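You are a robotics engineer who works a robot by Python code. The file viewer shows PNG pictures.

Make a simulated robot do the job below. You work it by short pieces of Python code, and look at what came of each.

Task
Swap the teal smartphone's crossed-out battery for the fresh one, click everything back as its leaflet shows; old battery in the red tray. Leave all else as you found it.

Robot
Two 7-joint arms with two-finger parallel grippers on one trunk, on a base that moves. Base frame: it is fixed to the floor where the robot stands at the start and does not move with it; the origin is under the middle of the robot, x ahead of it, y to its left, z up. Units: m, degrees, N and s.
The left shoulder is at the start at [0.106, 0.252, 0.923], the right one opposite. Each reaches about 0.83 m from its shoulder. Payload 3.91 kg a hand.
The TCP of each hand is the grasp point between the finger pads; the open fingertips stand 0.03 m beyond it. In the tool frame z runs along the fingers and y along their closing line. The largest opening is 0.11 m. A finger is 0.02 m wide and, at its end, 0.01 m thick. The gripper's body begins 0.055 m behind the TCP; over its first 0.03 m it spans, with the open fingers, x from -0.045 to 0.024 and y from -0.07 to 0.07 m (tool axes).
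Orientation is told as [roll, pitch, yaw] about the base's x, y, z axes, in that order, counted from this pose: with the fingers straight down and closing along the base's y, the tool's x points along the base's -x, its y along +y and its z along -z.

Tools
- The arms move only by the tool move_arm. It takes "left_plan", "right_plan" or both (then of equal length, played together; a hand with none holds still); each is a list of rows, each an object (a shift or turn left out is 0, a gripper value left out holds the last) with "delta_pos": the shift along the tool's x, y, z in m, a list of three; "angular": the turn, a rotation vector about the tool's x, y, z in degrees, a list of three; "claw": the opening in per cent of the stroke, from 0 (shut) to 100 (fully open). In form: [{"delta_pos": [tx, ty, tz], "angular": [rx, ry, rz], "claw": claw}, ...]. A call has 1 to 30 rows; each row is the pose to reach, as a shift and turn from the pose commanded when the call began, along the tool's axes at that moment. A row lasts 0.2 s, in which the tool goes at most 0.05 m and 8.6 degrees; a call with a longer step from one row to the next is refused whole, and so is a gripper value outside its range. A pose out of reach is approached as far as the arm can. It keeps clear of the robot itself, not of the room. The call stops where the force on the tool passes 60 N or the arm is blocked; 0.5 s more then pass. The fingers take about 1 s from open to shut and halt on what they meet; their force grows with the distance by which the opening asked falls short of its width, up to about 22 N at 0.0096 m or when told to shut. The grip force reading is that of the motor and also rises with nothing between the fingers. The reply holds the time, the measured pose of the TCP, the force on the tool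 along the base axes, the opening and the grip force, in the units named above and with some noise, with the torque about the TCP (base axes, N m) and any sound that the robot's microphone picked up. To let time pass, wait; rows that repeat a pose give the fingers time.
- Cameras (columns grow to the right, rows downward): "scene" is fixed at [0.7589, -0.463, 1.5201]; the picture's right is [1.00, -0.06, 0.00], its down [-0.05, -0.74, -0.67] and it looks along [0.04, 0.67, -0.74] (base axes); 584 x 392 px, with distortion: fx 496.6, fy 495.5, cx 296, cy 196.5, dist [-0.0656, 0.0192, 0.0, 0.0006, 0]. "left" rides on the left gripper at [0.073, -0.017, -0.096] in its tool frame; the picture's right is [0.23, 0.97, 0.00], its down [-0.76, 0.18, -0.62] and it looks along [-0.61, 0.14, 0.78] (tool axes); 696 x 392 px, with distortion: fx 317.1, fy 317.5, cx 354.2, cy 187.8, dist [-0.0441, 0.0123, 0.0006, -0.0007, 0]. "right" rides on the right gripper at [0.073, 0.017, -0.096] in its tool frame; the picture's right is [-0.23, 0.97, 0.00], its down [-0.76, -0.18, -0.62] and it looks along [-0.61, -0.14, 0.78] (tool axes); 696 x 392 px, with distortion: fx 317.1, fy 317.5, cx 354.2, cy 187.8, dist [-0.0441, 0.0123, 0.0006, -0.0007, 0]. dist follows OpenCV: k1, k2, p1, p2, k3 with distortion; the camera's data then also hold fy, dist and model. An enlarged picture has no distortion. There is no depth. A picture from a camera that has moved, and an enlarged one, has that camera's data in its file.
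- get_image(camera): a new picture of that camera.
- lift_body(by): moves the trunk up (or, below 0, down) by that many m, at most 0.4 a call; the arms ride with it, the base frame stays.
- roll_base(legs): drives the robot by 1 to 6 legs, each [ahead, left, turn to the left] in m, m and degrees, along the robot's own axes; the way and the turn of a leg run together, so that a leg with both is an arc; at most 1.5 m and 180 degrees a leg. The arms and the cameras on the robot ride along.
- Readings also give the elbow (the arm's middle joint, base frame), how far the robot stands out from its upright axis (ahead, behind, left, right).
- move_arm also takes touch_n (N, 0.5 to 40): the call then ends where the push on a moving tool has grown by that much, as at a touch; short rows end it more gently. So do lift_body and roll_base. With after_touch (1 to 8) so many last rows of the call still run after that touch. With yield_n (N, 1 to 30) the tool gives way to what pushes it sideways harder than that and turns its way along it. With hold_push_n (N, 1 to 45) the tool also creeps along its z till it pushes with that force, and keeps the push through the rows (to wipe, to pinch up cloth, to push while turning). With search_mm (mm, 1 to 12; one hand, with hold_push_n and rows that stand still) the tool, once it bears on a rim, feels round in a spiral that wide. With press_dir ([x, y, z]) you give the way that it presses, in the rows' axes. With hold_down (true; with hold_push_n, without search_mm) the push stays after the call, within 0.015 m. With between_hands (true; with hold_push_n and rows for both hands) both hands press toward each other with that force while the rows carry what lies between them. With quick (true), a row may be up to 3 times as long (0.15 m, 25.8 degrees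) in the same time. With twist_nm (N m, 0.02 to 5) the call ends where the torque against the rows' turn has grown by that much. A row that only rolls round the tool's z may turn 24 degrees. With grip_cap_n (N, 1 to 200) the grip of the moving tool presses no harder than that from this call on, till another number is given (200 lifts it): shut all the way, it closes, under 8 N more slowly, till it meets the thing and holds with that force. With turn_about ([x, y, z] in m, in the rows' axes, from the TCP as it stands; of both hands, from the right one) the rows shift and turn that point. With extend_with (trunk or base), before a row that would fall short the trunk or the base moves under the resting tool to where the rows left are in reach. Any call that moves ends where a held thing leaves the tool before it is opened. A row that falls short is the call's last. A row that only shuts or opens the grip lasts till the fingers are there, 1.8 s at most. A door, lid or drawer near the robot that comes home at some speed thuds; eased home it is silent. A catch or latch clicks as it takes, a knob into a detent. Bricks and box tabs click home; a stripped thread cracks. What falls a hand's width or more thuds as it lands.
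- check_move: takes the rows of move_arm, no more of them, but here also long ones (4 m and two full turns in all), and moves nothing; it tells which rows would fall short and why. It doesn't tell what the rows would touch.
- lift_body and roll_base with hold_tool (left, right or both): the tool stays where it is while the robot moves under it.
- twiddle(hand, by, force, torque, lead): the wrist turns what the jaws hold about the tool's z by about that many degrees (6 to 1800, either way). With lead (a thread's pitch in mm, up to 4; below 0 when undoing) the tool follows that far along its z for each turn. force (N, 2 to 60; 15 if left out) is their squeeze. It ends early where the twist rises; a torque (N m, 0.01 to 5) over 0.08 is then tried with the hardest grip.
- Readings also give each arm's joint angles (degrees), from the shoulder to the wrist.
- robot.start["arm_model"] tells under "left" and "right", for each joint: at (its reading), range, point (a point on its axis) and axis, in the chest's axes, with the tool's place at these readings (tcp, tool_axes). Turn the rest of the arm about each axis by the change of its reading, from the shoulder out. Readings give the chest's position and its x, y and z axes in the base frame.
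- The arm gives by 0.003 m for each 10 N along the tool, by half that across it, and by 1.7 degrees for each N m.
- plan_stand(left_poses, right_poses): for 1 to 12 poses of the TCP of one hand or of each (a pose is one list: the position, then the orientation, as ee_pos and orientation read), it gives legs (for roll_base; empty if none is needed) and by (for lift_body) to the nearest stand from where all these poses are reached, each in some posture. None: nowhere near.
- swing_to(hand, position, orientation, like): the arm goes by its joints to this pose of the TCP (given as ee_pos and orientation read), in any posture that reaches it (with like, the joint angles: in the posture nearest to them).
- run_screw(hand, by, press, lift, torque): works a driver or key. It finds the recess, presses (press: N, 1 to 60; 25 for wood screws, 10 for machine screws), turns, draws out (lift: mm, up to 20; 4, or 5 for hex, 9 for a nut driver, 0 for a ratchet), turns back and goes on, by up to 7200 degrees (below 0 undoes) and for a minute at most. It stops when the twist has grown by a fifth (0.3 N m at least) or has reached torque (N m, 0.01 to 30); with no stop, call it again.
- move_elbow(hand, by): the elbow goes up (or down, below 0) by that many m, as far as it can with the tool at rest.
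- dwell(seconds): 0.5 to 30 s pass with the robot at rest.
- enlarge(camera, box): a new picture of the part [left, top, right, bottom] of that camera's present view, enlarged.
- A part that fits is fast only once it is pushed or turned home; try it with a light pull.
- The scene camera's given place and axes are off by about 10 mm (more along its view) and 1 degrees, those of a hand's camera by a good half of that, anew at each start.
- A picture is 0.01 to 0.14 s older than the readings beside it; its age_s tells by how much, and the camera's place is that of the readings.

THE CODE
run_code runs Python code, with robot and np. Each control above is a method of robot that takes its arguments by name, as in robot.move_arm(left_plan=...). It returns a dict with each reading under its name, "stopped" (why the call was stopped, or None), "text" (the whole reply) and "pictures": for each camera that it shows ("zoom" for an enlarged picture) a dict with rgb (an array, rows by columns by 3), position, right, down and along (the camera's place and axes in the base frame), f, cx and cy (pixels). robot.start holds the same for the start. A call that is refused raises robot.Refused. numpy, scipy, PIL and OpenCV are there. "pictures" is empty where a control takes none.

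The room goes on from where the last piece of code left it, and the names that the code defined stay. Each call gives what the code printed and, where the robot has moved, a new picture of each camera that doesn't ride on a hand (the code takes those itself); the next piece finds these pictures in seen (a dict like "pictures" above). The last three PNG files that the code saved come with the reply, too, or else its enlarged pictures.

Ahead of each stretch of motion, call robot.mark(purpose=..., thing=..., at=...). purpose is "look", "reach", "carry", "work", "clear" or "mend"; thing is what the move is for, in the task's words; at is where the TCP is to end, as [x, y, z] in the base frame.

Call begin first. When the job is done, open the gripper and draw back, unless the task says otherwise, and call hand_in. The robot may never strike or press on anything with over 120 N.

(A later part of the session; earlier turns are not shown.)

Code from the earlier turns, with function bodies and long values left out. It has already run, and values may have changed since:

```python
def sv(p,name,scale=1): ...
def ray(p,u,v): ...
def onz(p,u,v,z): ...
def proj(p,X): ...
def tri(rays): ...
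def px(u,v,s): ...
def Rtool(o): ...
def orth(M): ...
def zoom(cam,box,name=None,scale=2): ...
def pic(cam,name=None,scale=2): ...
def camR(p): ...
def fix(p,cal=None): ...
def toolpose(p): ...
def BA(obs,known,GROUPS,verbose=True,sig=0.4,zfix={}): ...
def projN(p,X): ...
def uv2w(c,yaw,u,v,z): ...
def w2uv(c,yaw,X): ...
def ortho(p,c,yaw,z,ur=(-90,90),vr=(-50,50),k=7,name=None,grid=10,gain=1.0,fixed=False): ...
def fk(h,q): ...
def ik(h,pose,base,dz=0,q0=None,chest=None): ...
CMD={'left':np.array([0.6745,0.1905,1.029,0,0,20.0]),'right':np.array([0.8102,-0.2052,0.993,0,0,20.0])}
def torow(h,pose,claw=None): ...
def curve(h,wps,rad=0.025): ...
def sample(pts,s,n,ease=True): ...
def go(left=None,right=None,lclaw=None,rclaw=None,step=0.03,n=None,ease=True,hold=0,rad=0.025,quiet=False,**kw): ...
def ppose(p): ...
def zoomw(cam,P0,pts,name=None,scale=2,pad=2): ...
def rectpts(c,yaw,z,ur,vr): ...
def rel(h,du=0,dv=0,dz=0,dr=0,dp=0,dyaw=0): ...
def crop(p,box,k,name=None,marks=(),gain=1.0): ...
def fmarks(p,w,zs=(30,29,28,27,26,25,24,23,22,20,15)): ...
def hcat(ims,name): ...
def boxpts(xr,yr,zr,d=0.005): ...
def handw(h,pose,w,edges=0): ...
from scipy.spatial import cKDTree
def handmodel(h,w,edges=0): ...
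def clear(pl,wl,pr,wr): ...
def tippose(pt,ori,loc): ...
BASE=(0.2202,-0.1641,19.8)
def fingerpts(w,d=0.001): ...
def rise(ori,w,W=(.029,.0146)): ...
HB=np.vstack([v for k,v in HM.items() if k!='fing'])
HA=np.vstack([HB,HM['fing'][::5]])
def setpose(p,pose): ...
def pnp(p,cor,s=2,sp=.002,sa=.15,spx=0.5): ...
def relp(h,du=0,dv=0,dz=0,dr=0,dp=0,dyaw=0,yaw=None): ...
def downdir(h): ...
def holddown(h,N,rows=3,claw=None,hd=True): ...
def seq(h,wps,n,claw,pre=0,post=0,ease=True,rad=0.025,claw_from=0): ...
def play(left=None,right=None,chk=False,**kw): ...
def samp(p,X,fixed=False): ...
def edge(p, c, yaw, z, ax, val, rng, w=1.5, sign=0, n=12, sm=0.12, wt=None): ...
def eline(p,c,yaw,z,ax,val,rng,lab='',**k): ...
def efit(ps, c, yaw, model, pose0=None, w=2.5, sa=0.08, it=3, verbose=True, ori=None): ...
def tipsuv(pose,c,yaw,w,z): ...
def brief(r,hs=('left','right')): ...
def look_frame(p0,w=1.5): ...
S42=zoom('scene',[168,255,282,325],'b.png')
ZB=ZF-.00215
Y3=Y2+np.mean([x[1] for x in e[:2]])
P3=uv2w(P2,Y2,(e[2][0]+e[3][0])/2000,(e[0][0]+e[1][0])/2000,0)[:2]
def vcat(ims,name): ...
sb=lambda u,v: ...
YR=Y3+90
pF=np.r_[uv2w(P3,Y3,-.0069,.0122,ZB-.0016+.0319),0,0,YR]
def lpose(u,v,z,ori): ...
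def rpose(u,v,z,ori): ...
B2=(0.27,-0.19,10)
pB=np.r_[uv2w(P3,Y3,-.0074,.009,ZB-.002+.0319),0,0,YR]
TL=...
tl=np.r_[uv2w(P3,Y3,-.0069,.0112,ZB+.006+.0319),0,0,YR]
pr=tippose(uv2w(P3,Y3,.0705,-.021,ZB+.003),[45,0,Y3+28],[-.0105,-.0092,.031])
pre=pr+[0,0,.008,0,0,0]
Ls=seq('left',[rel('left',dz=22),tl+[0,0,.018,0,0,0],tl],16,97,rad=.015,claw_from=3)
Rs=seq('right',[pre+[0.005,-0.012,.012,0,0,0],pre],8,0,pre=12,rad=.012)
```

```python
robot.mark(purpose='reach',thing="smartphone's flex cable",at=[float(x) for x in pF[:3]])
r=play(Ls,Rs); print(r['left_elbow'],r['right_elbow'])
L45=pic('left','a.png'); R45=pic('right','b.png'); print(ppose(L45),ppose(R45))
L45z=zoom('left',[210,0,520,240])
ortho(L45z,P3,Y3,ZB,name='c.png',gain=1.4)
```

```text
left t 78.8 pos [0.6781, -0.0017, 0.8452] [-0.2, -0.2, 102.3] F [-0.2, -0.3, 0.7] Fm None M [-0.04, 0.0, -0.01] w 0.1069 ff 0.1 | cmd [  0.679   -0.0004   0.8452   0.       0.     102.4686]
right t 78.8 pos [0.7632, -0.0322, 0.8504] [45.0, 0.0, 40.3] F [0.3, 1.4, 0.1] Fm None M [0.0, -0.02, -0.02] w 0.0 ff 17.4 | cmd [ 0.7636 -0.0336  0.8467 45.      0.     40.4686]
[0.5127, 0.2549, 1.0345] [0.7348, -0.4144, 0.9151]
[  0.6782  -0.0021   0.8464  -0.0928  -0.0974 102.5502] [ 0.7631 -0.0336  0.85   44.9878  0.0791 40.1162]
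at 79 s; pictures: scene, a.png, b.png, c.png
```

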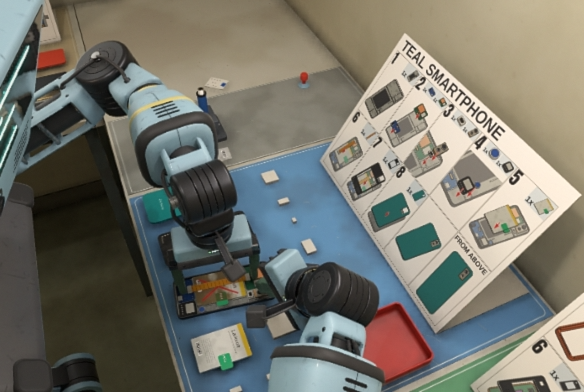

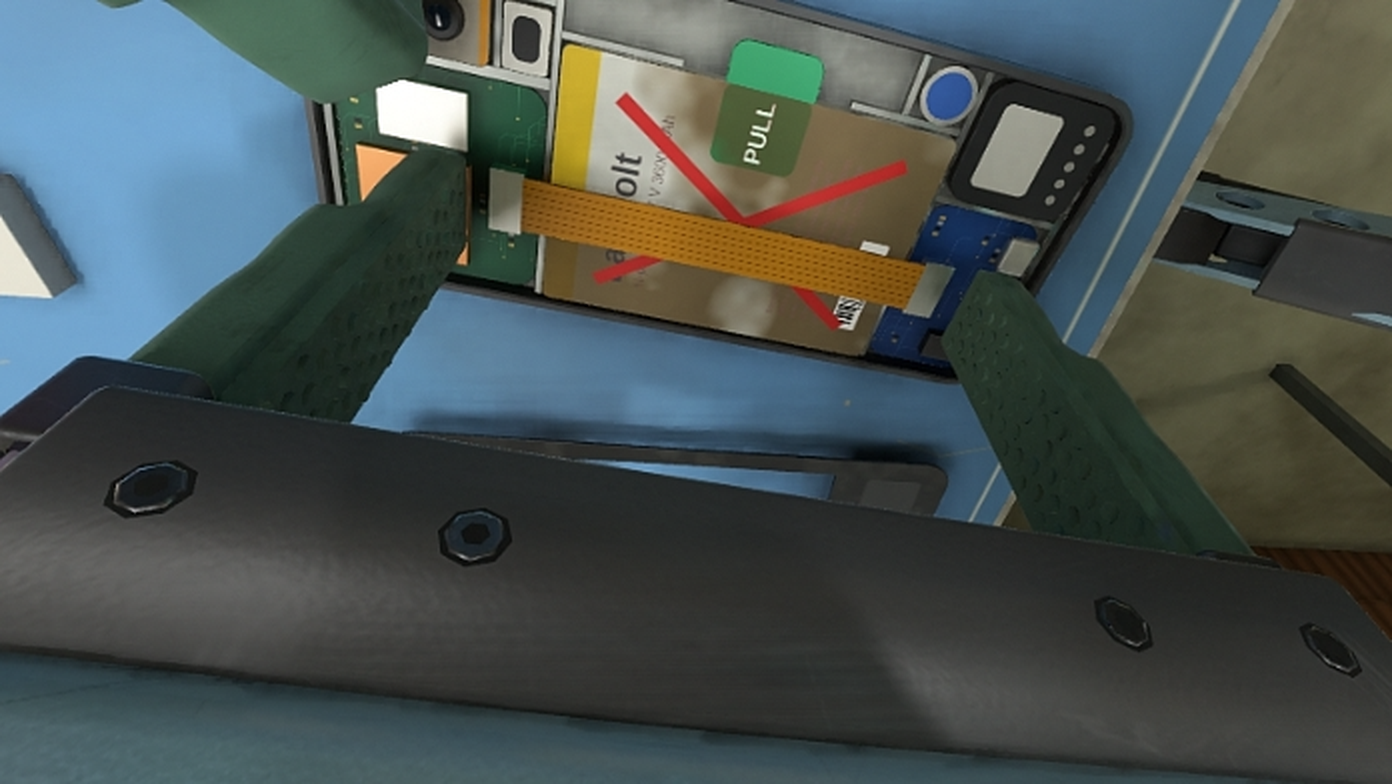

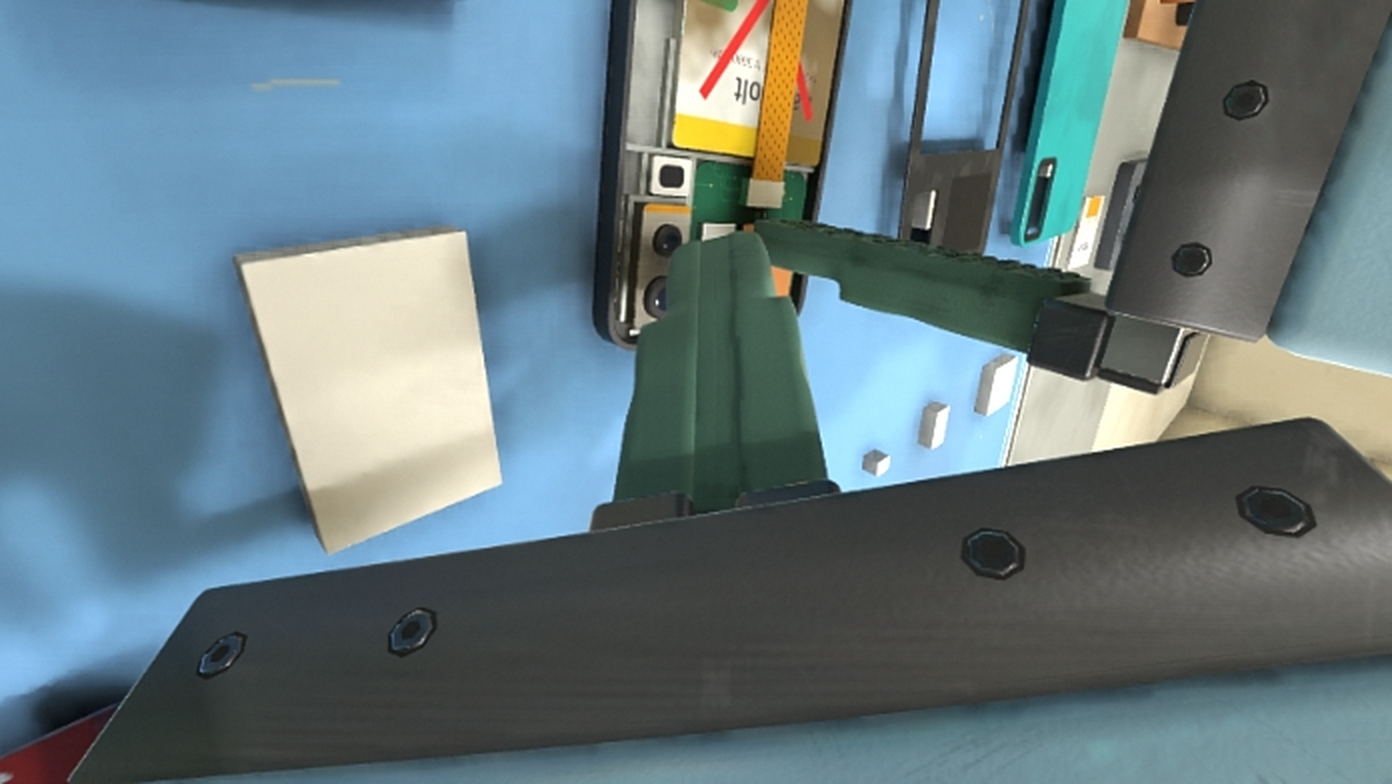

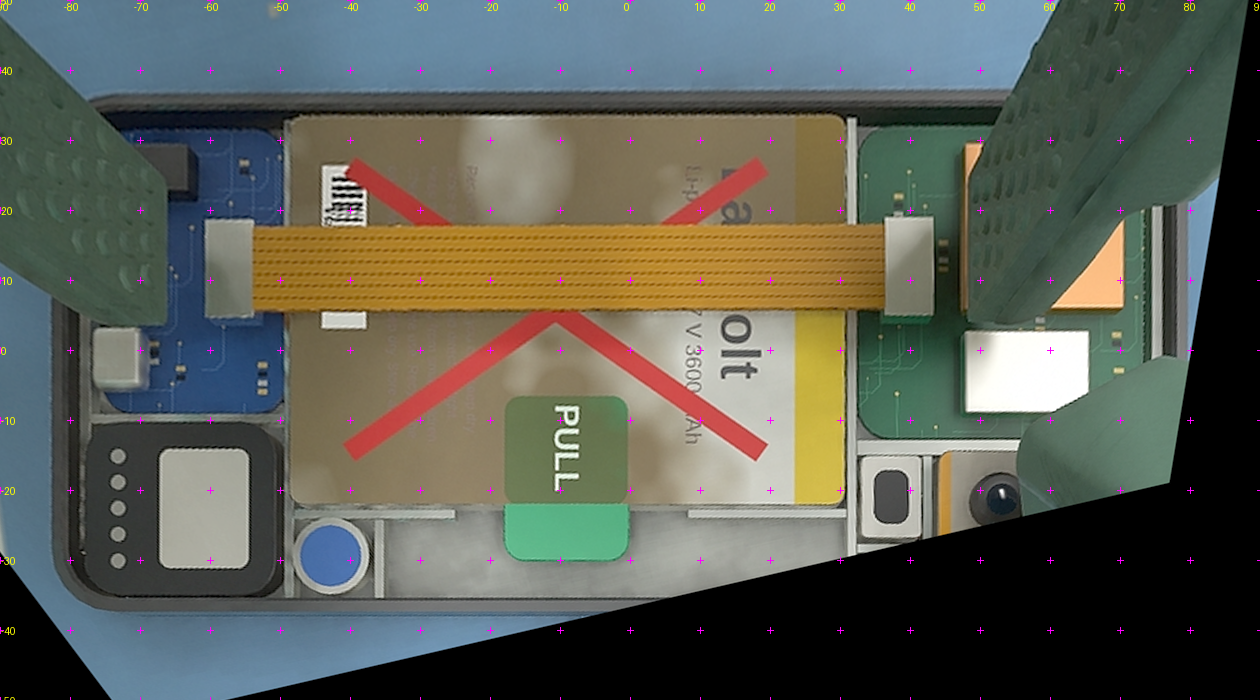

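```python
ZP=ZB+.00065
FLX=[('u',25.41,(-19,3),ZB,{}),('v',-6.02,(-13,-2),ZB,{}),('v',34.13,(-42,28),ZB,{}),('u',-16.25,(-19,-9),ZB,{}),('u',-58.98,(7,17),ZP,{}),('u',45.01,(7,17),ZP,{}),('u',-52.05,(7,17),ZP,{}),('u',38.11,(7,17),ZP,{}),('v',18.02,(-22,2),ZB+.0006,{})]
def shift(p,du=0,dv=0,dz=0,yaw=None):
    q=np.array(p,float); q[:3]+=uv2w((0,0),Y3 if yaw is None else yaw,du/1000,dv/1000,dz/1000); return q
def tips(pose,c,yaw,w,z):
    R=Rtool(pose[3:]); P=np.array([pose[:3]+R@np.array([-.0011,s*w/2,.03189]) for s in (-1,0,1)]); uv=w2uv(c,yaw,P)*1000
    print(' tips uv',uv.round(2).tolist(),'h',((P[:,2]-z)*1000).round(2),'rp',pose[3:5].round(2),'dyaw',round(pose[5]-yaw,2)); return np.r_[uv[1],(P[1,2]-z)*1000]
p45=efit(L45z,P3,Y3,FLX,pose0=shift(ppose(L45z),1.9,0.4),w=1); t45=tips(p45,P3,Y3,.107,ZB)
RM=[('u',25.41,(-19,3),ZB,{}),('v',34.13,(5,28),ZB,{}),('v',18.02,(-5,2),ZB+.0006,{}),('u',38.11,(7,17),ZP,{}),('v',-21.4,(26.5,30),ZB,{}),('u',32.5,(-18,3),ZB,{})]
R45z=zoom('right',[280,0,440,180]); pr45=efit(R45z,P3,Y3,RM,w=2.5)
R=Rtool(pr45[3:])
for loc in ([-.0105,-.0088,.0305],[0,-.0088,.0305],[.0085,-.0088,.0305]):
    X=pr45[:3]+R@np.array(loc); print(w2uv(P3,Y3,X)*1000,(X[2]-ZB)*1000)
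ortho(setpose(R45z,pr45),P3,Y3,ZB+.003,ur=(0,90),vr=(-45,45),k=9,name='a.png',gain=1.4)
```

```text
res [(0, -0.09, 0.0), (1, -0.03, 0.01), (2, 0.07, 0.07), (3, 0.01, 0.01), (4, 0.12, 0.03), (5, 0.03, 0.03), (6, -0.05, 0.01), (7, 0.0, 0.02), (8, 0.0, 0.07)]
 pose [  0.6799  -0.0014   0.8468  -0.075   -0.0877 102.694 ] d [1.67 0.71 0.38] [0.02 0.01 0.14]
 tips uv [[47.23, 11.33], [-6.27, 11.12], [-59.77, 10.91]] h [7.71 7.64 7.57] rp [-0.08 -0.09] dyaw 90.23
 res [(0, 0.0, 0.01), (1, -0.04, 0.02), (2, 0.12, 0.02), (3, -0.09, 0.02), (4, -0.02, 0.02), (5, 0.1, 0.03)]
 pose [ 0.7641 -0.0336  0.8497 44.9799  0.0638 40.5573] d [ 0.97 -0.07 -0.36] [-0.01 -0.02  0.44]
[ 70.9618 -21.1925] 14.607294290557405
[ 61.6985 -26.1363] 14.618980173751627
[ 54.1996 -30.1384] 14.628440174432544
at 79 s; pictures: a.png
```

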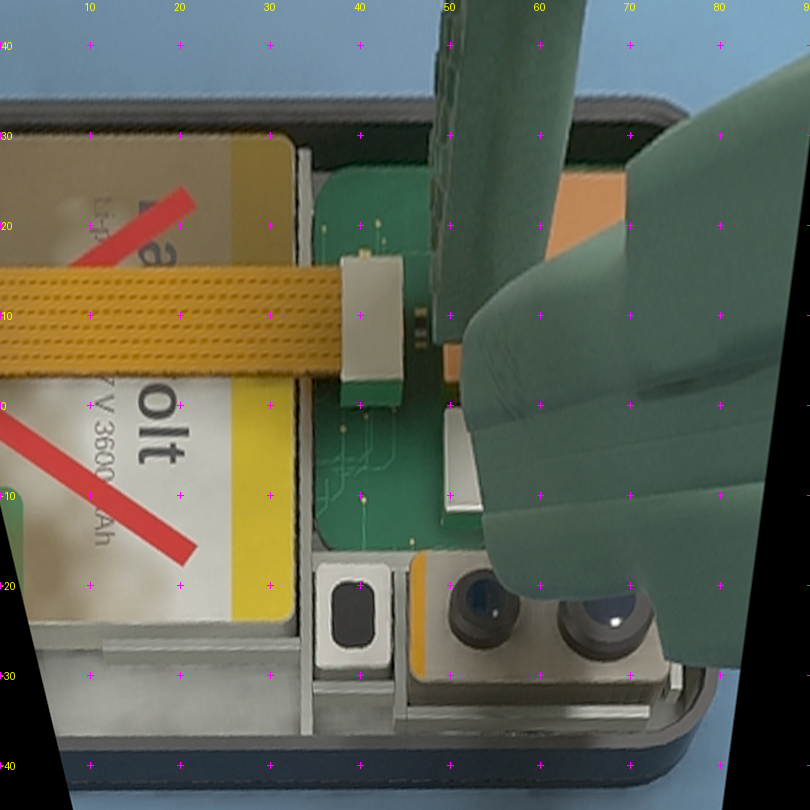

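```python
PY=Y3
def look(model,p0,w=1.2,box=[210,0,520,240],z=None,wd=.104,verbose=False):
    zz_=zoom('left',box); p=efit(zz_,P3,Y3,model,pose0=p0,w=w,verbose=verbose); return zz_,p,tips(p,P3,Y3,wd,ZB if z is None else z)
robot.mark(purpose='work',thing="hold the smartphone's body down",at=[0.763,-0.033,0.838])
a=relp('right',dv=1.3,dz=-8)
r=play(right=seq('right',[a],2,0)+[(a-[0,0,.001*k,0,0,0],0) for k in range(1,9)],touch_n=3)
RT=CMD['right'].copy()
r=holddown('right',14)
robot.mark(purpose='reach',thing="smartphone's flex cable",at=[float(x) for x in pF[:3]])
r=play(seq('left',[relp('left',du=-0.6,dv=1.0,dz=-6.3,dyaw=-.25,dr=.1,dp=.1)],3,97))
L46z,p46,t46=look(FLX,shift(p45,-.6,1,-6.3),w=1.8,verbose=True)
```

```text
left t 80.7 pos [0.6781, -0.0017, 0.845] [-0.2, -0.2, 102.3] F [-0.5, -0.7, 0.9] Fm None M [0.0, -0.01, 0.01] w 0.1069 ff 0.1 | cmd [  0.679   -0.0004   0.8452   0.       0.     102.4686]
right t 80.7 pos [0.7621, -0.0327, 0.8383] [45.0, -0.1, 40.3] F [-0.4, 0.0, 1.1] Fm None M [0.03, 0.04, -0.02] w 0.0 ff 17.4 | cmd [ 0.7621 -0.0327  0.8383 45.     -0.1    40.3   ]
  >> ['stopped in row 7 (right hand): the force on the tool changed by as much as was asked; the commanded pose now l']
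left t 81.4 pos [0.6776, -0.0018, 0.8452] [-0.2, -0.2, 102.3] F [0.3, 0.0, -0.1] Fm [0.22, 0.11, 0.1] M [0.0, 0.01, -0.01] w 0.1069 ff 0.1 | cmd [  0.679   -0.0004   0.8452   0.       0.     102.4686]
right t 81.4 pos [0.7616, -0.0333, 0.8353] [45.4, -0.6, 40.2] F [-0.4, -1.0, 13.6] Fm [0.1, 0.67, 7.81] M [0.2, 0.06, 0.05] w 0.0 ff 17.0 | cmd [ 0.7621 -0.0327  0.8383 45.     -0.1    40.3   ]
left t 82.3 pos [0.674, -0.0, 0.8399] [-0.3, -0.2, 102.4] F [-0.4, 0.4, 0.2] Fm None M [-0.02, 0.01, 0.01] w 0.1069 ff 0.0 | cmd [  0.6782   0.0005   0.8389   0.1      0.1    102.2186]
right t 82.3 pos [0.7617, -0.0333, 0.8351] [45.4, -0.6, 40.2] F [-0.4, -0.4, 13.2] Fm None M [0.17, 0.08, 0.01] w 0.0 ff 17.1 | cmd [ 0.7621 -0.0327  0.8383 45.     -0.1    40.3   ]
 res [(0, -0.08, 0.01), (1, -0.07, 0.01), (2, 0.11, 0.03), (3, 0.03, 0.01), (4, 0.06, 0.01), (5, 0.01, 0.02), (6, -0.04, 0.02), (7, 0.02, 0.03), (8, -0.0, 0.04)]
 pose [  0.6777  -0.0013   0.8404  -0.0427  -0.1512 102.6947] d [2.16 0.57 0.08] [0.01 0.02 0.16]
 tips uv [[43.61, 12.0], [-8.39, 11.8], [-60.39, 11.59]] h [1.28 1.24 1.2 ] rp [-0.04 -0.15] dyaw 90.23
at 82 s; pictures: scene, 225_zoom.png
```

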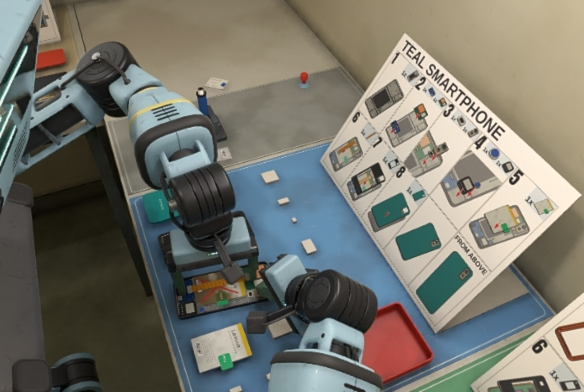

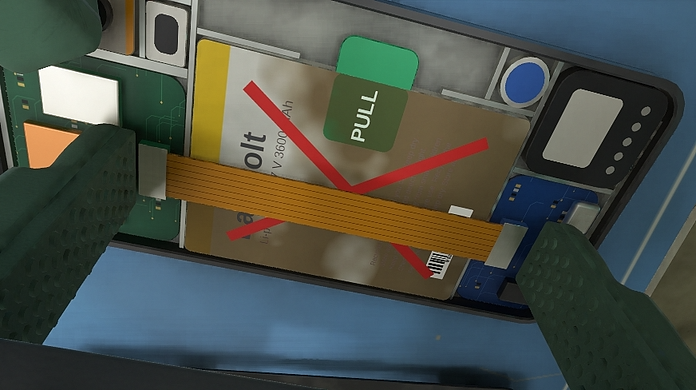

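```python
R46z=zoom('right',[280,60,440,190]); crop(R46z,(100,0,600,390),2,'a.png',gain=1.6)
z=zoom('left',[150,0,270,70]); crop(z,(0,0,696,390),2,'b.png',gain=1.6)
r=play(seq('left',[relp('left',du=1.2,dv=0.3,dz=-0.2,dyaw=-.15)],1,97))
L47z,p47,t47=look(FLX,shift(p46,1.2,.3,-.2),w=1.5)
```

```text
left t 82.8 pos [0.6775, 0.0005, 0.8388] [-0.1, -0.1, 102.1] F [-0.2, 0.5, -0.4] Fm None M [-0.03, -0.03, 0.03] w 0.1069 ff 0.1 | cmd [  0.6793   0.001    0.8387   0.1      0.1    102.0686]
right t 82.8 pos [0.7618, -0.0332, 0.8351] [45.6, -0.5, 40.2] F [-0.5, -0.6, 13.7] Fm None M [0.19, 0.06, 0.02] w 0.0 ff 16.8 | cmd [ 0.7621 -0.0327  0.8383 45.     -0.1    40.3   ]
 tips uv [[45.22, 12.05], [-6.78, 12.32], [-58.78, 12.59]] h [0.61 0.55 0.5 ] rp [-0.06 -0.1 ] dyaw 89.7
at 83 s; pictures: scene, a.png, b.png
```

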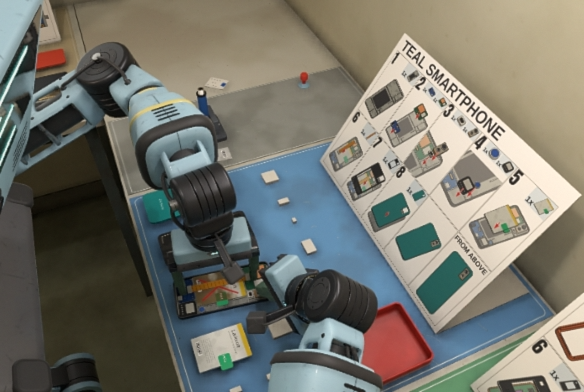

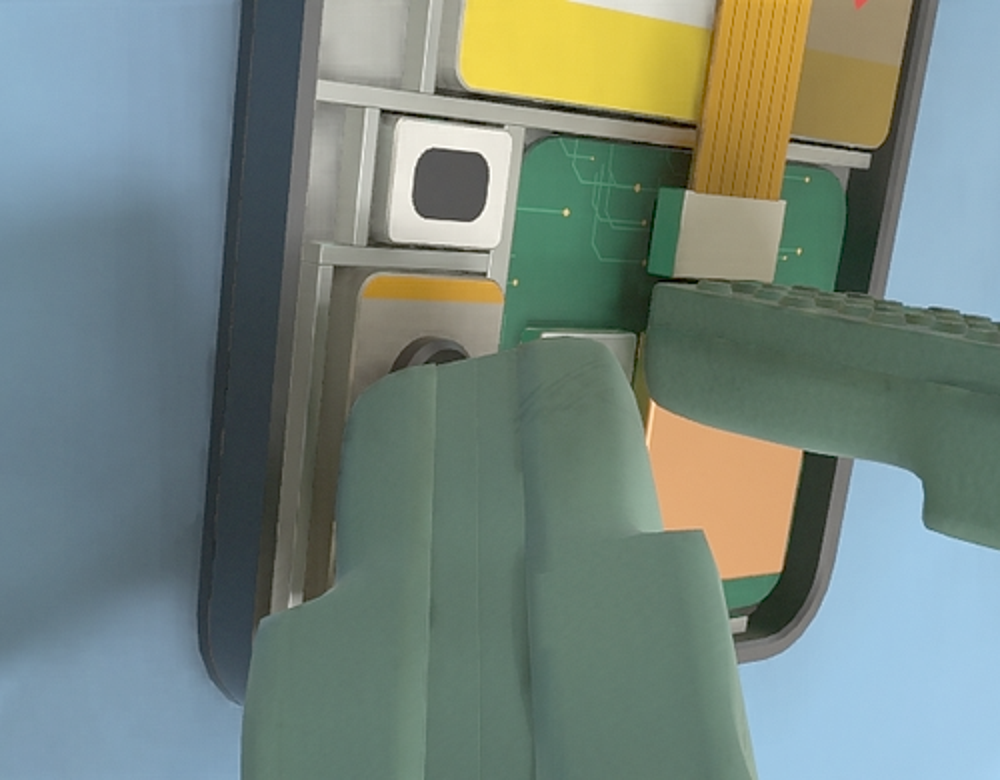

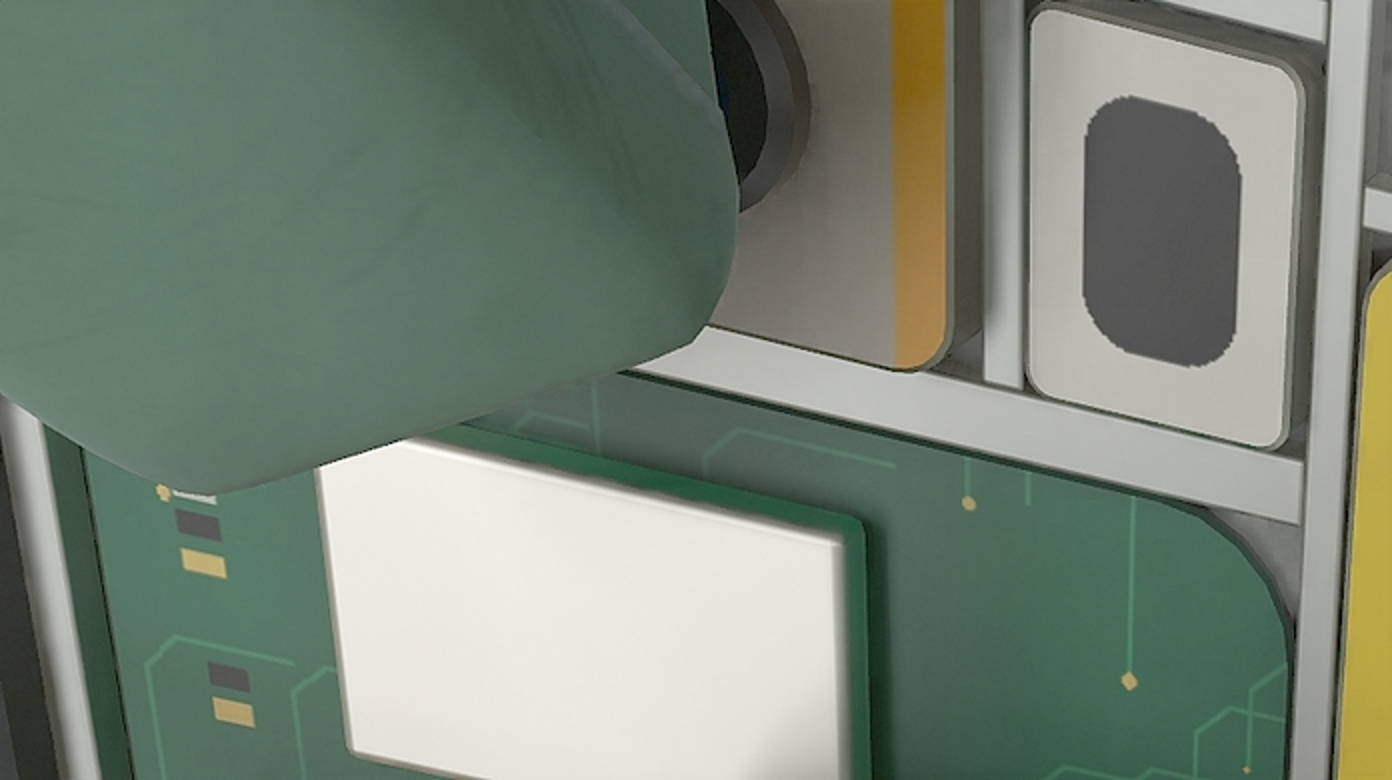

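```python
r=play(seq('left',[relp('left',dz=-3.4,dyaw=.08)],4,97,ease=False),touch_n=2.5)
L48z,p48,t48=look(FLX,shift(p47,0,0,-2.2),w=1.5,verbose=True); sv(L48z,'a.png',2)
```

```text
left t 84.3 pos [0.6782, -0.0001, 0.8389] [-0.1, -0.1, 102.1] F [0.0, -0.8, -0.4] Fm None M [-0.01, 0.0, -0.01] w 0.1069 ff 0.0 | cmd [  0.6782  -0.0001   0.8389  -0.1     -0.1    102.1   ]
right t 84.3 pos [0.7618, -0.0332, 0.8352] [45.4, -0.6, 40.2] F [-0.4, 0.6, 12.3] Fm None M [0.18, 0.1, 0.03] w 0.0 ff 17.2 | cmd [ 0.7621 -0.0327  0.8383 45.     -0.1    40.3   ]
  >> ['stopped in row 4 (left hand): the force on the tool changed by as much as was asked; the commanded pose now li']
 res [(0, -0.09, 0.02), (1, -0.08, 0.01), (2, 0.1, 0.02), (3, 0.04, 0.01), (4, 0.07, 0.01), (5, -0.02, 0.01), (6, -0.07, 0.02), (7, 0.03, 0.03), (8, 0.01, 0.02)]
 pose [  0.6799  -0.001    0.8394   0.0129  -0.2201 102.1302] d [ 2.96 -0.35  0.06] [0.   0.02 0.02]
 tips uv [[45.77, 11.27], [-6.23, 11.57], [-58.23, 11.88]] h [0.23 0.24 0.25] rp [ 0.01 -0.22] dyaw 89.66
at 84 s; pictures: scene, a.png
```

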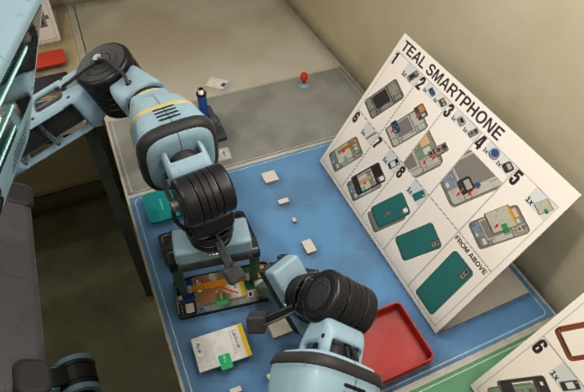

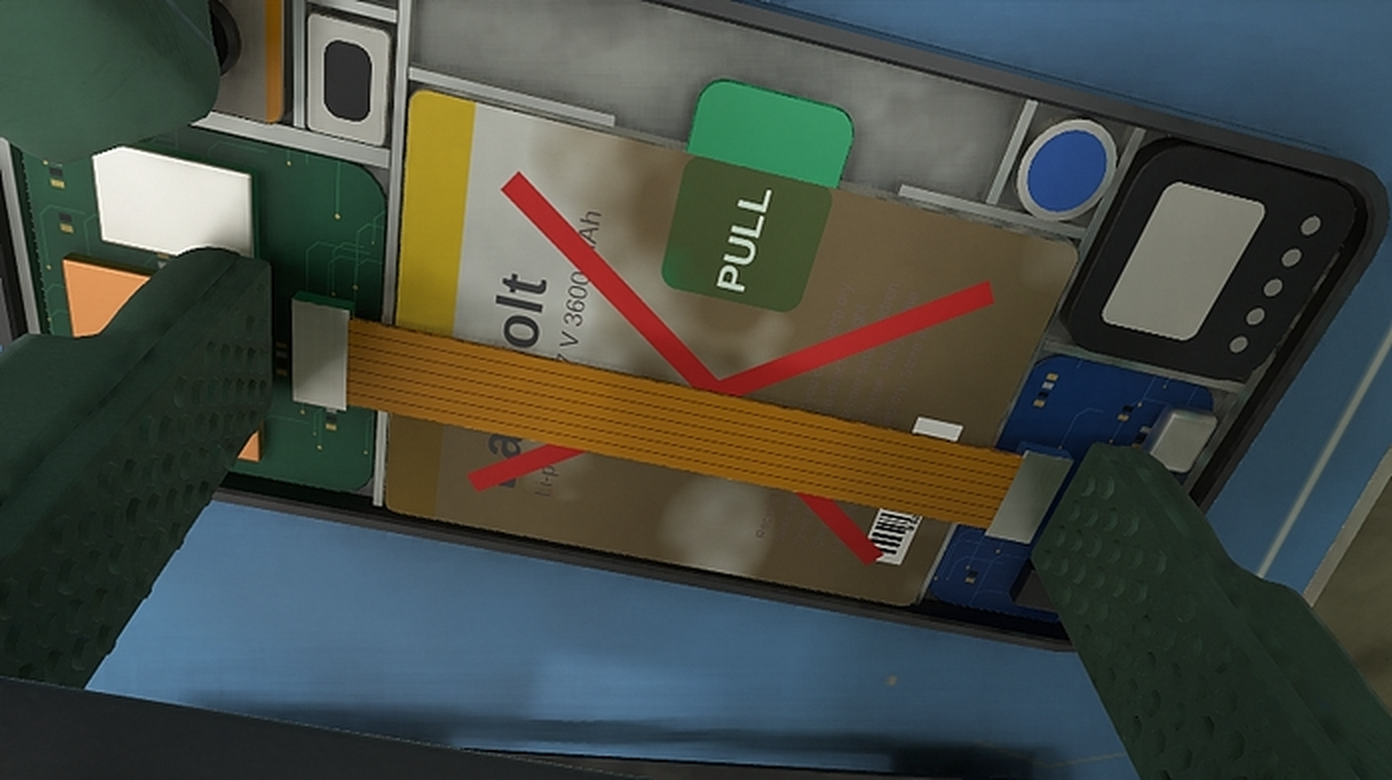

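```python
z=zoom('left',[455,115,545,195]); crop(z,(100,0,600,390),2,'a.png',gain=2)
z2_=zoom('scene',[170,275,205,310]); crop(z2_,(50,0,530,390),2,'b.png',gain=2)
z3_=zoom('right',[340,70,420,150]); crop(z3_,(100,0,600,390),2,'c.png',gain=1.6)
```

```text
at 84 s; pictures: a.png, b.png, c.png
```

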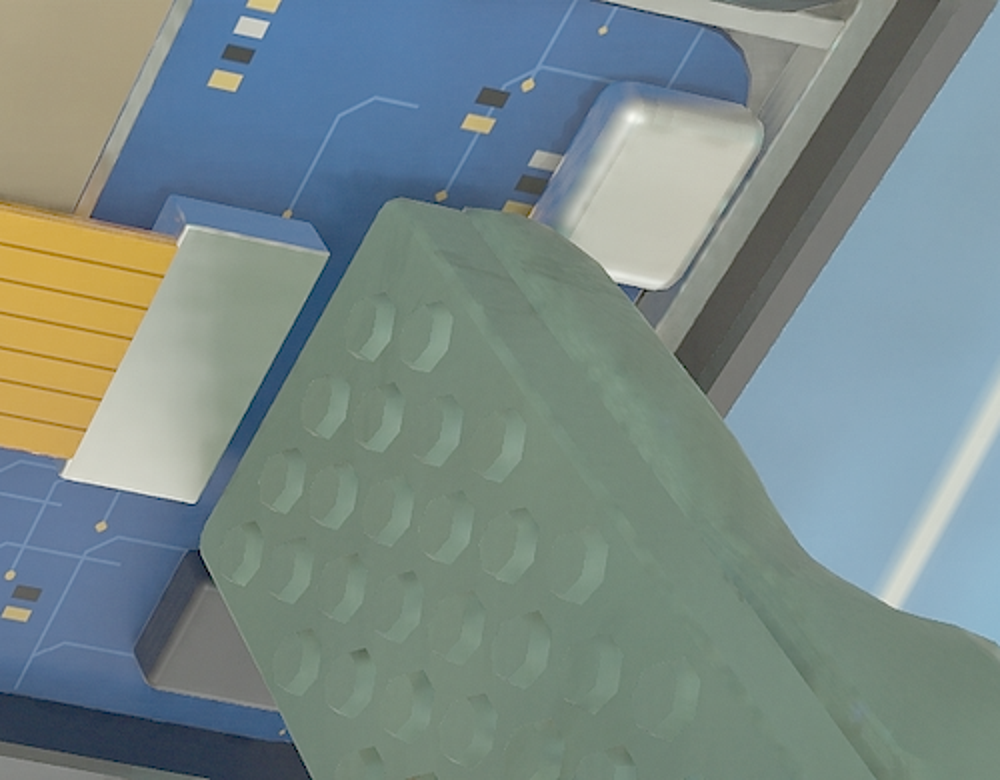

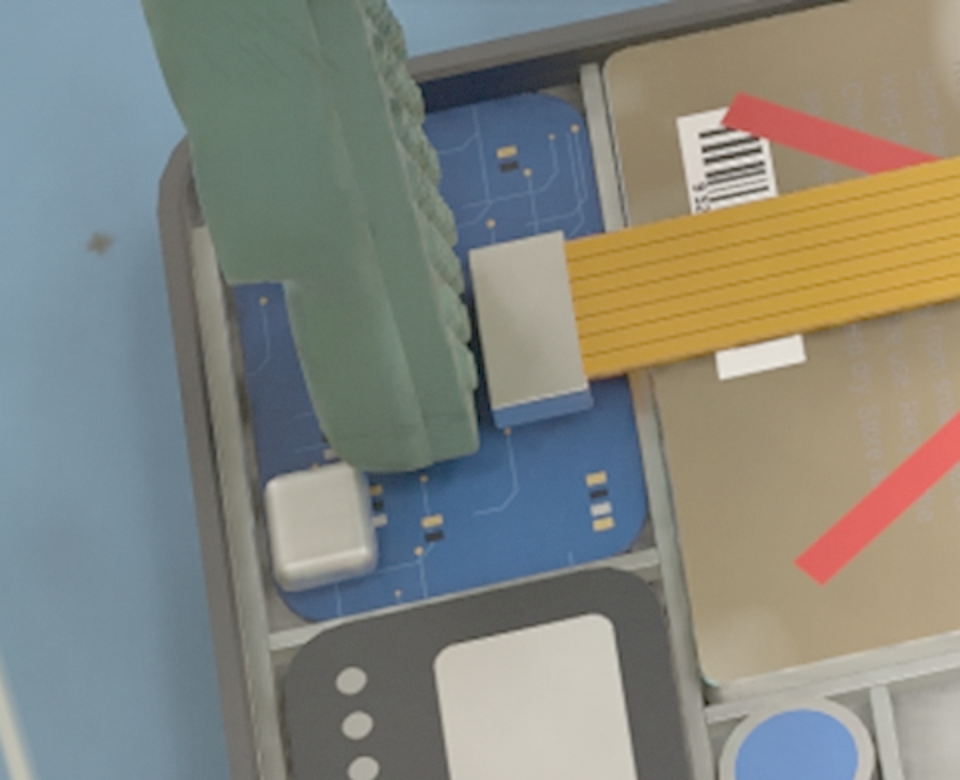

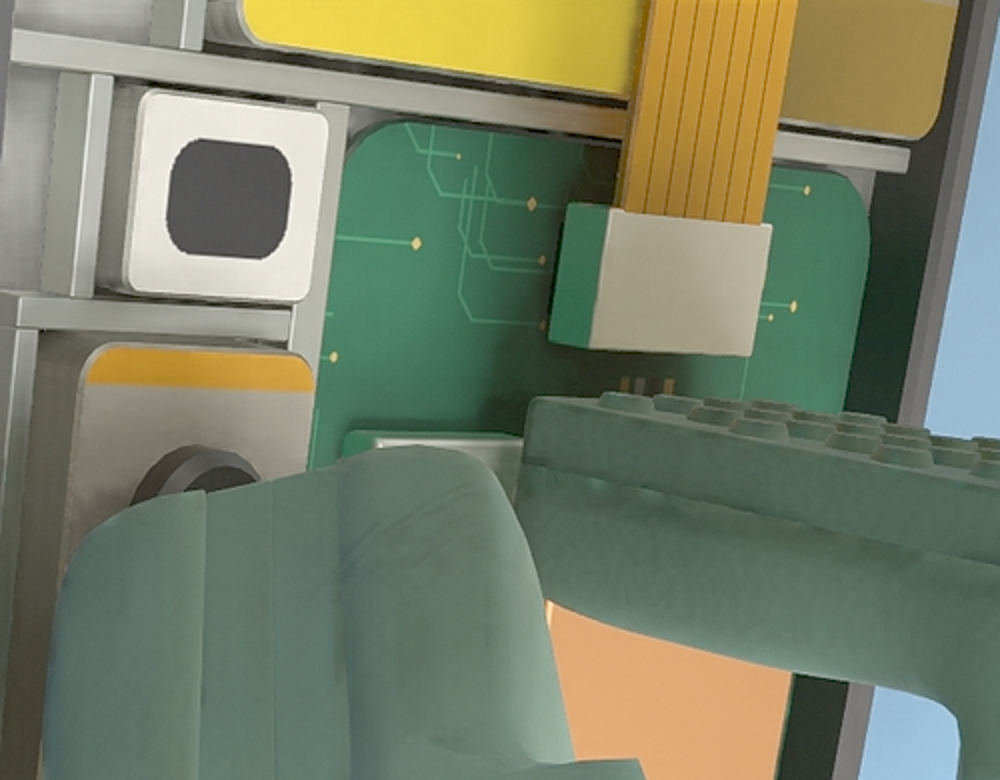

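```python
r=play([(relp('left',dz=-0.8,du=0.4,dv=0.4),97),(relp('left',dz=-1.6,du=1.1,dv=0.9),97),(relp('left',dz=-2.8,du=1.1,dv=0.9,dyaw=.15),97),(relp('left',dz=-2.8,du=1.1,dv=0.9,dyaw=.15),97),(relp('left',dz=-2.8,du=1.1,dv=0.9,dyaw=.15),97)])
L49z,p49,t49=look(FLX,shift(p48,0.7,0.6,-1.2),w=1.8,verbose=True); sv(L49z,'a.png',2)
```

```text
left t 85.3 pos [0.6777, -0.0005, 0.8388] [0.1, 0.2, 102.0] F [-0.1, -1.4, 3.3] Fm [-0.97, -1.54, 3.3] M [-0.1, 0.13, 0.04] w 0.107 ff 0.4 | cmd [  0.6791   0.001    0.8361  -0.1     -0.1    102.25  ]
right t 85.3 pos [0.7618, -0.0332, 0.8352] [45.4, -0.6, 40.2] F [-0.7, 0.5, 12.2] Fm [0.42, 0.33, 12.92] M [0.23, 0.08, 0.01] w 0.0 ff 17.2 | cmd [ 0.7621 -0.0327  0.8383 45.     -0.1    40.3   ]
 res [(0, -0.07, 0.01), (1, -0.08, 0.01), (2, 0.09, 0.03), (3, 0.03, 0.01), (4, 0.07, 0.01), (5, -0.03, 0.01), (6, -0.07, 0.04), (7, 0.05, 0.02), (8, -0.01, 0.05)]
 pose [  0.6796   0.0001   0.8389   0.2587   0.0999 102.3727] d [-0.17  0.64  0.51] [0.01 0.02 0.15]
 tips uv [[45.63, 12.45], [-6.37, 12.54], [-58.37, 12.62]] h [-0.49 -0.26 -0.02] rp [0.26 0.1 ] dyaw 89.9
at 85 s; pictures: scene, a.png
```

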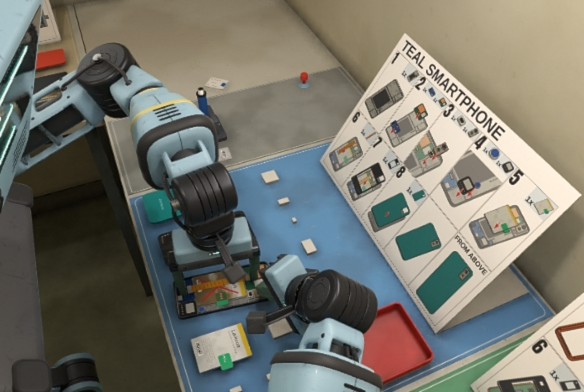

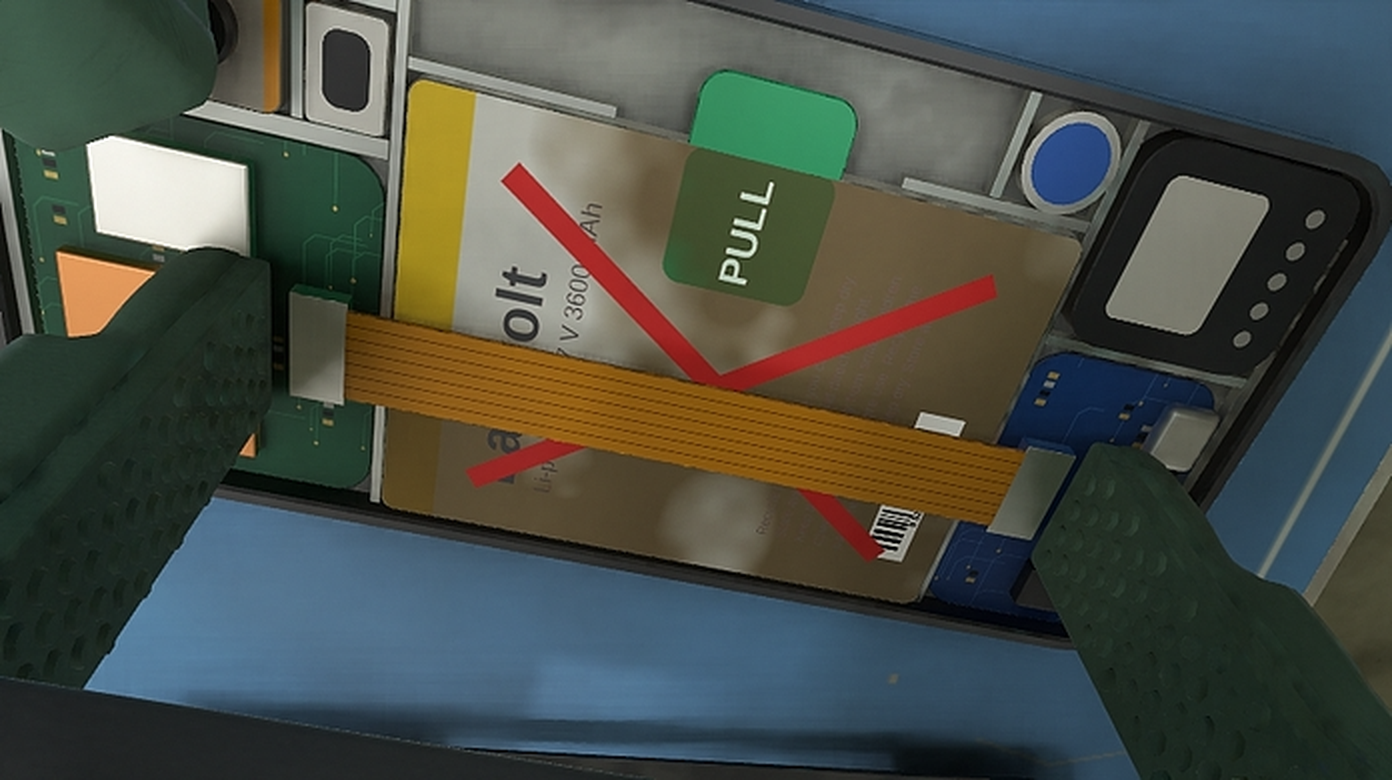

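```python
r=play([(relp('left',dp=-.1,dr=-.1),93.5)]*4)
L50z,p50,t50=look(FLX,shift(p49,-0.5,0,-0.6),w=1.8,verbose=True); sv(L50z,'a.png',2)
z2_=zoom('scene',[170,275,205,310]); crop(z2_,(50,0,530,390),2,'b.png',gain=2)
```

```text
left t 86.2 pos [0.6774, -0.0005, 0.8388] [0.2, -0.2, 102.1] F [-3.4, -1.9, 4.5] Fm [-3.38, -1.38, 3.31] M [-0.07, 0.14, 0.0] w 0.1044 ff 3.1 | cmd [  0.6791   0.001    0.8361  -0.2     -0.2    102.25  ]
right t 86.2 pos [0.7618, -0.0332, 0.8352] [45.5, -0.5, 40.0] F [1.4, -0.3, 12.6] Fm [0.96, 0.28, 12.46] M [0.2, 0.01, -0.05] w 0.0 ff 17.3 | cmd [ 0.7621 -0.0327  0.8383 45.     -0.1    40.3   ]
 res [(0, -0.07, 0.0), (1, -0.08, 0.01), (2, 0.09, 0.05), (3, 0.03, 0.01), (4, 0.11, 0.02), (5, -0.03, 0.01), (6, -0.07, 0.02), (7, 0.05, 0.02), (8, 0.02, 0.06)]
 pose [  0.6792  -0.0001   0.8389   0.327   -0.2783 102.4807] d [0.24 0.51 0.66] [0.01 0.02 0.29]
 tips uv [[45.17, 12.72], [-6.83, 12.71], [-58.83, 12.7]] h [-0.5 -0.2  0.1] rp [ 0.33 -0.28] dyaw 90.01
at 86 s; pictures: scene, a.png, b.png
```

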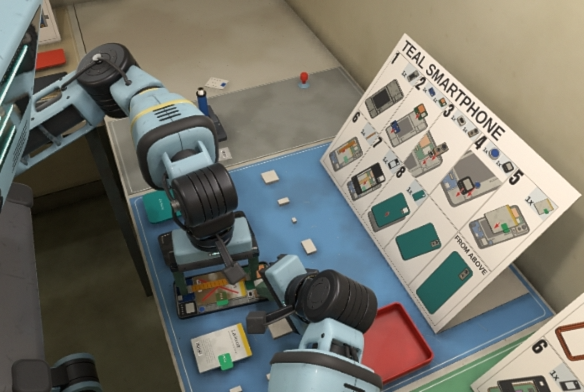

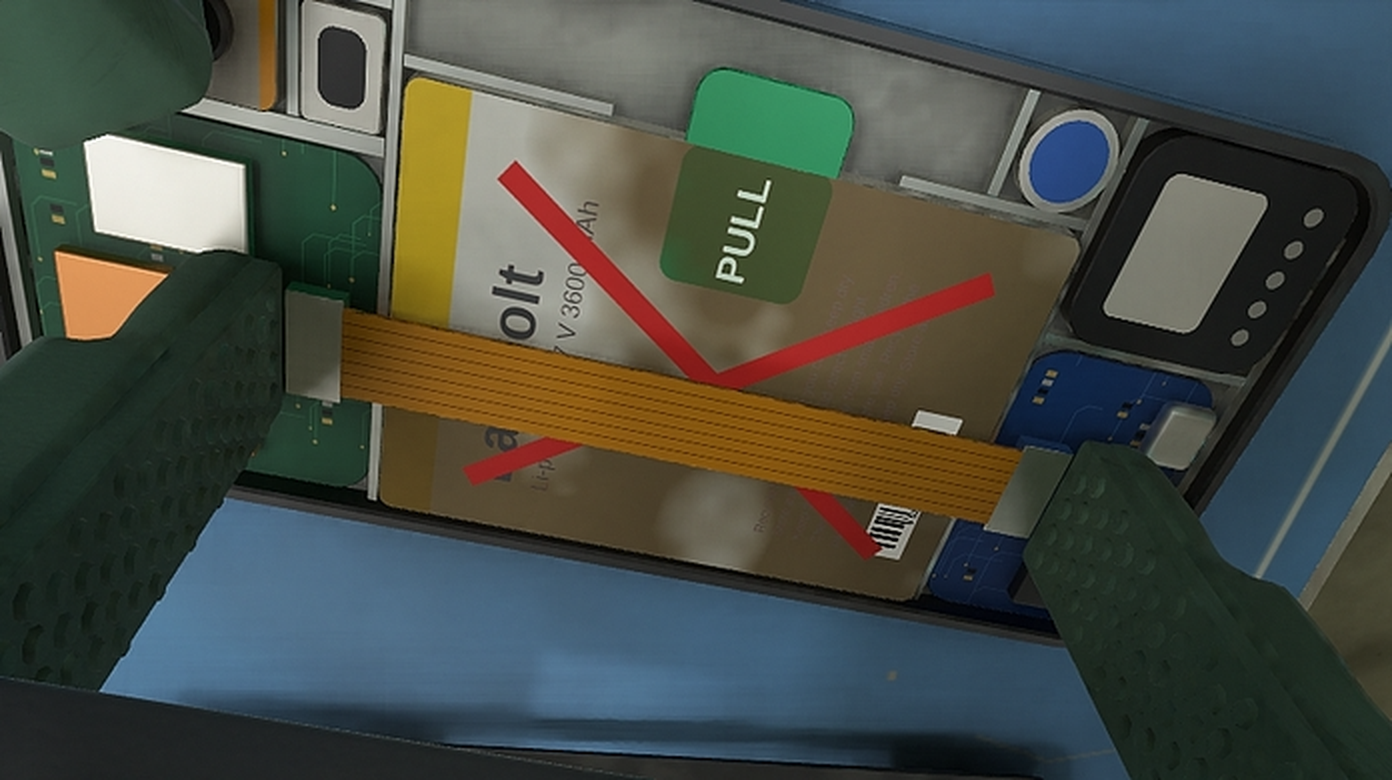

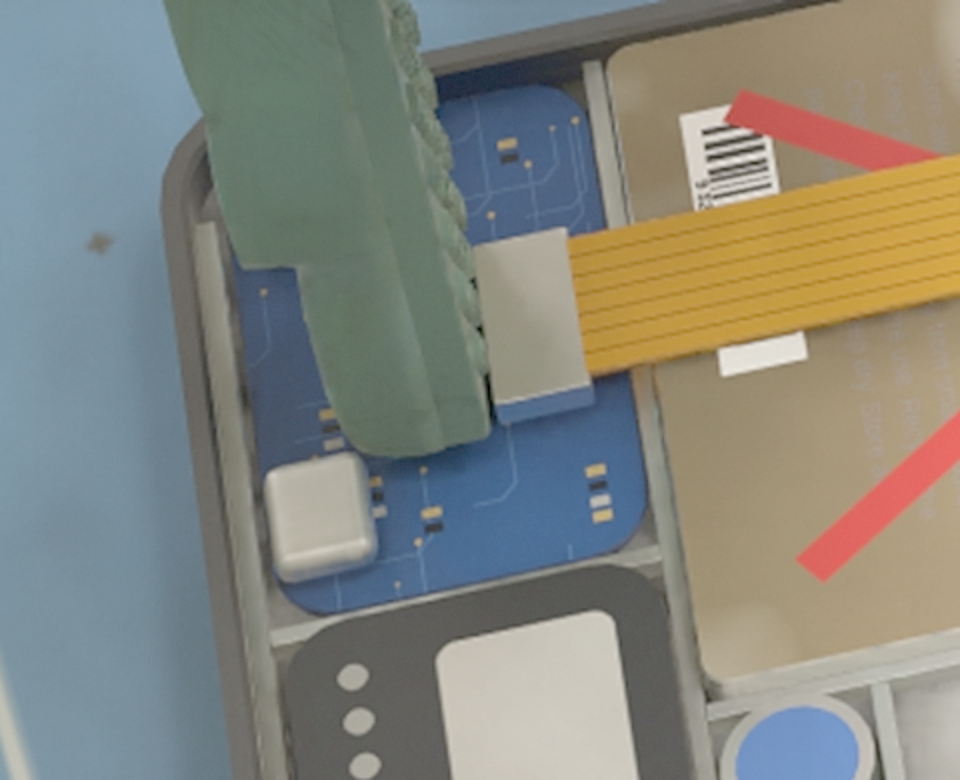

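```python
zl=zoom('left',[235,60,315,120]); crop(zl,(100,0,600,390),2,'a.png',gain=2.2)
zr=zoom('right',[350,80,410,140]); crop(zr,(100,0,600,390),2,'b.png',gain=1.8)
R50z=zoom('right',[280,0,440,180]); 
RM=[('u',25.41,(-19,3),ZB,{}),('v',34.13,(8,28),ZB,{}),('v',18.02,(20,30),ZB+.0006,{}),('u',38.11,(7,17),ZP,{}),('v',-21.4,(26.5,30),ZB,{}),('u',32.5,(-18,3),ZB,{})]
pr50=efit(R50z,P3,Y3,RM,w=2.5)
```

```text
res [(0, -0.0, 0.04), (1, -0.03, 0.03), (2, 0.24, 0.02), (3, -0.01, 0.03), (4, -0.04, 0.1), (5, 0.02, 0.03)]
 pose [ 0.7636 -0.0326  0.8366 45.4106 -0.5238 40.1674] d [ 2.01  1.17 -1.47] [0.   0.   0.16]
at 86 s; pictures: a.png, b.png
```

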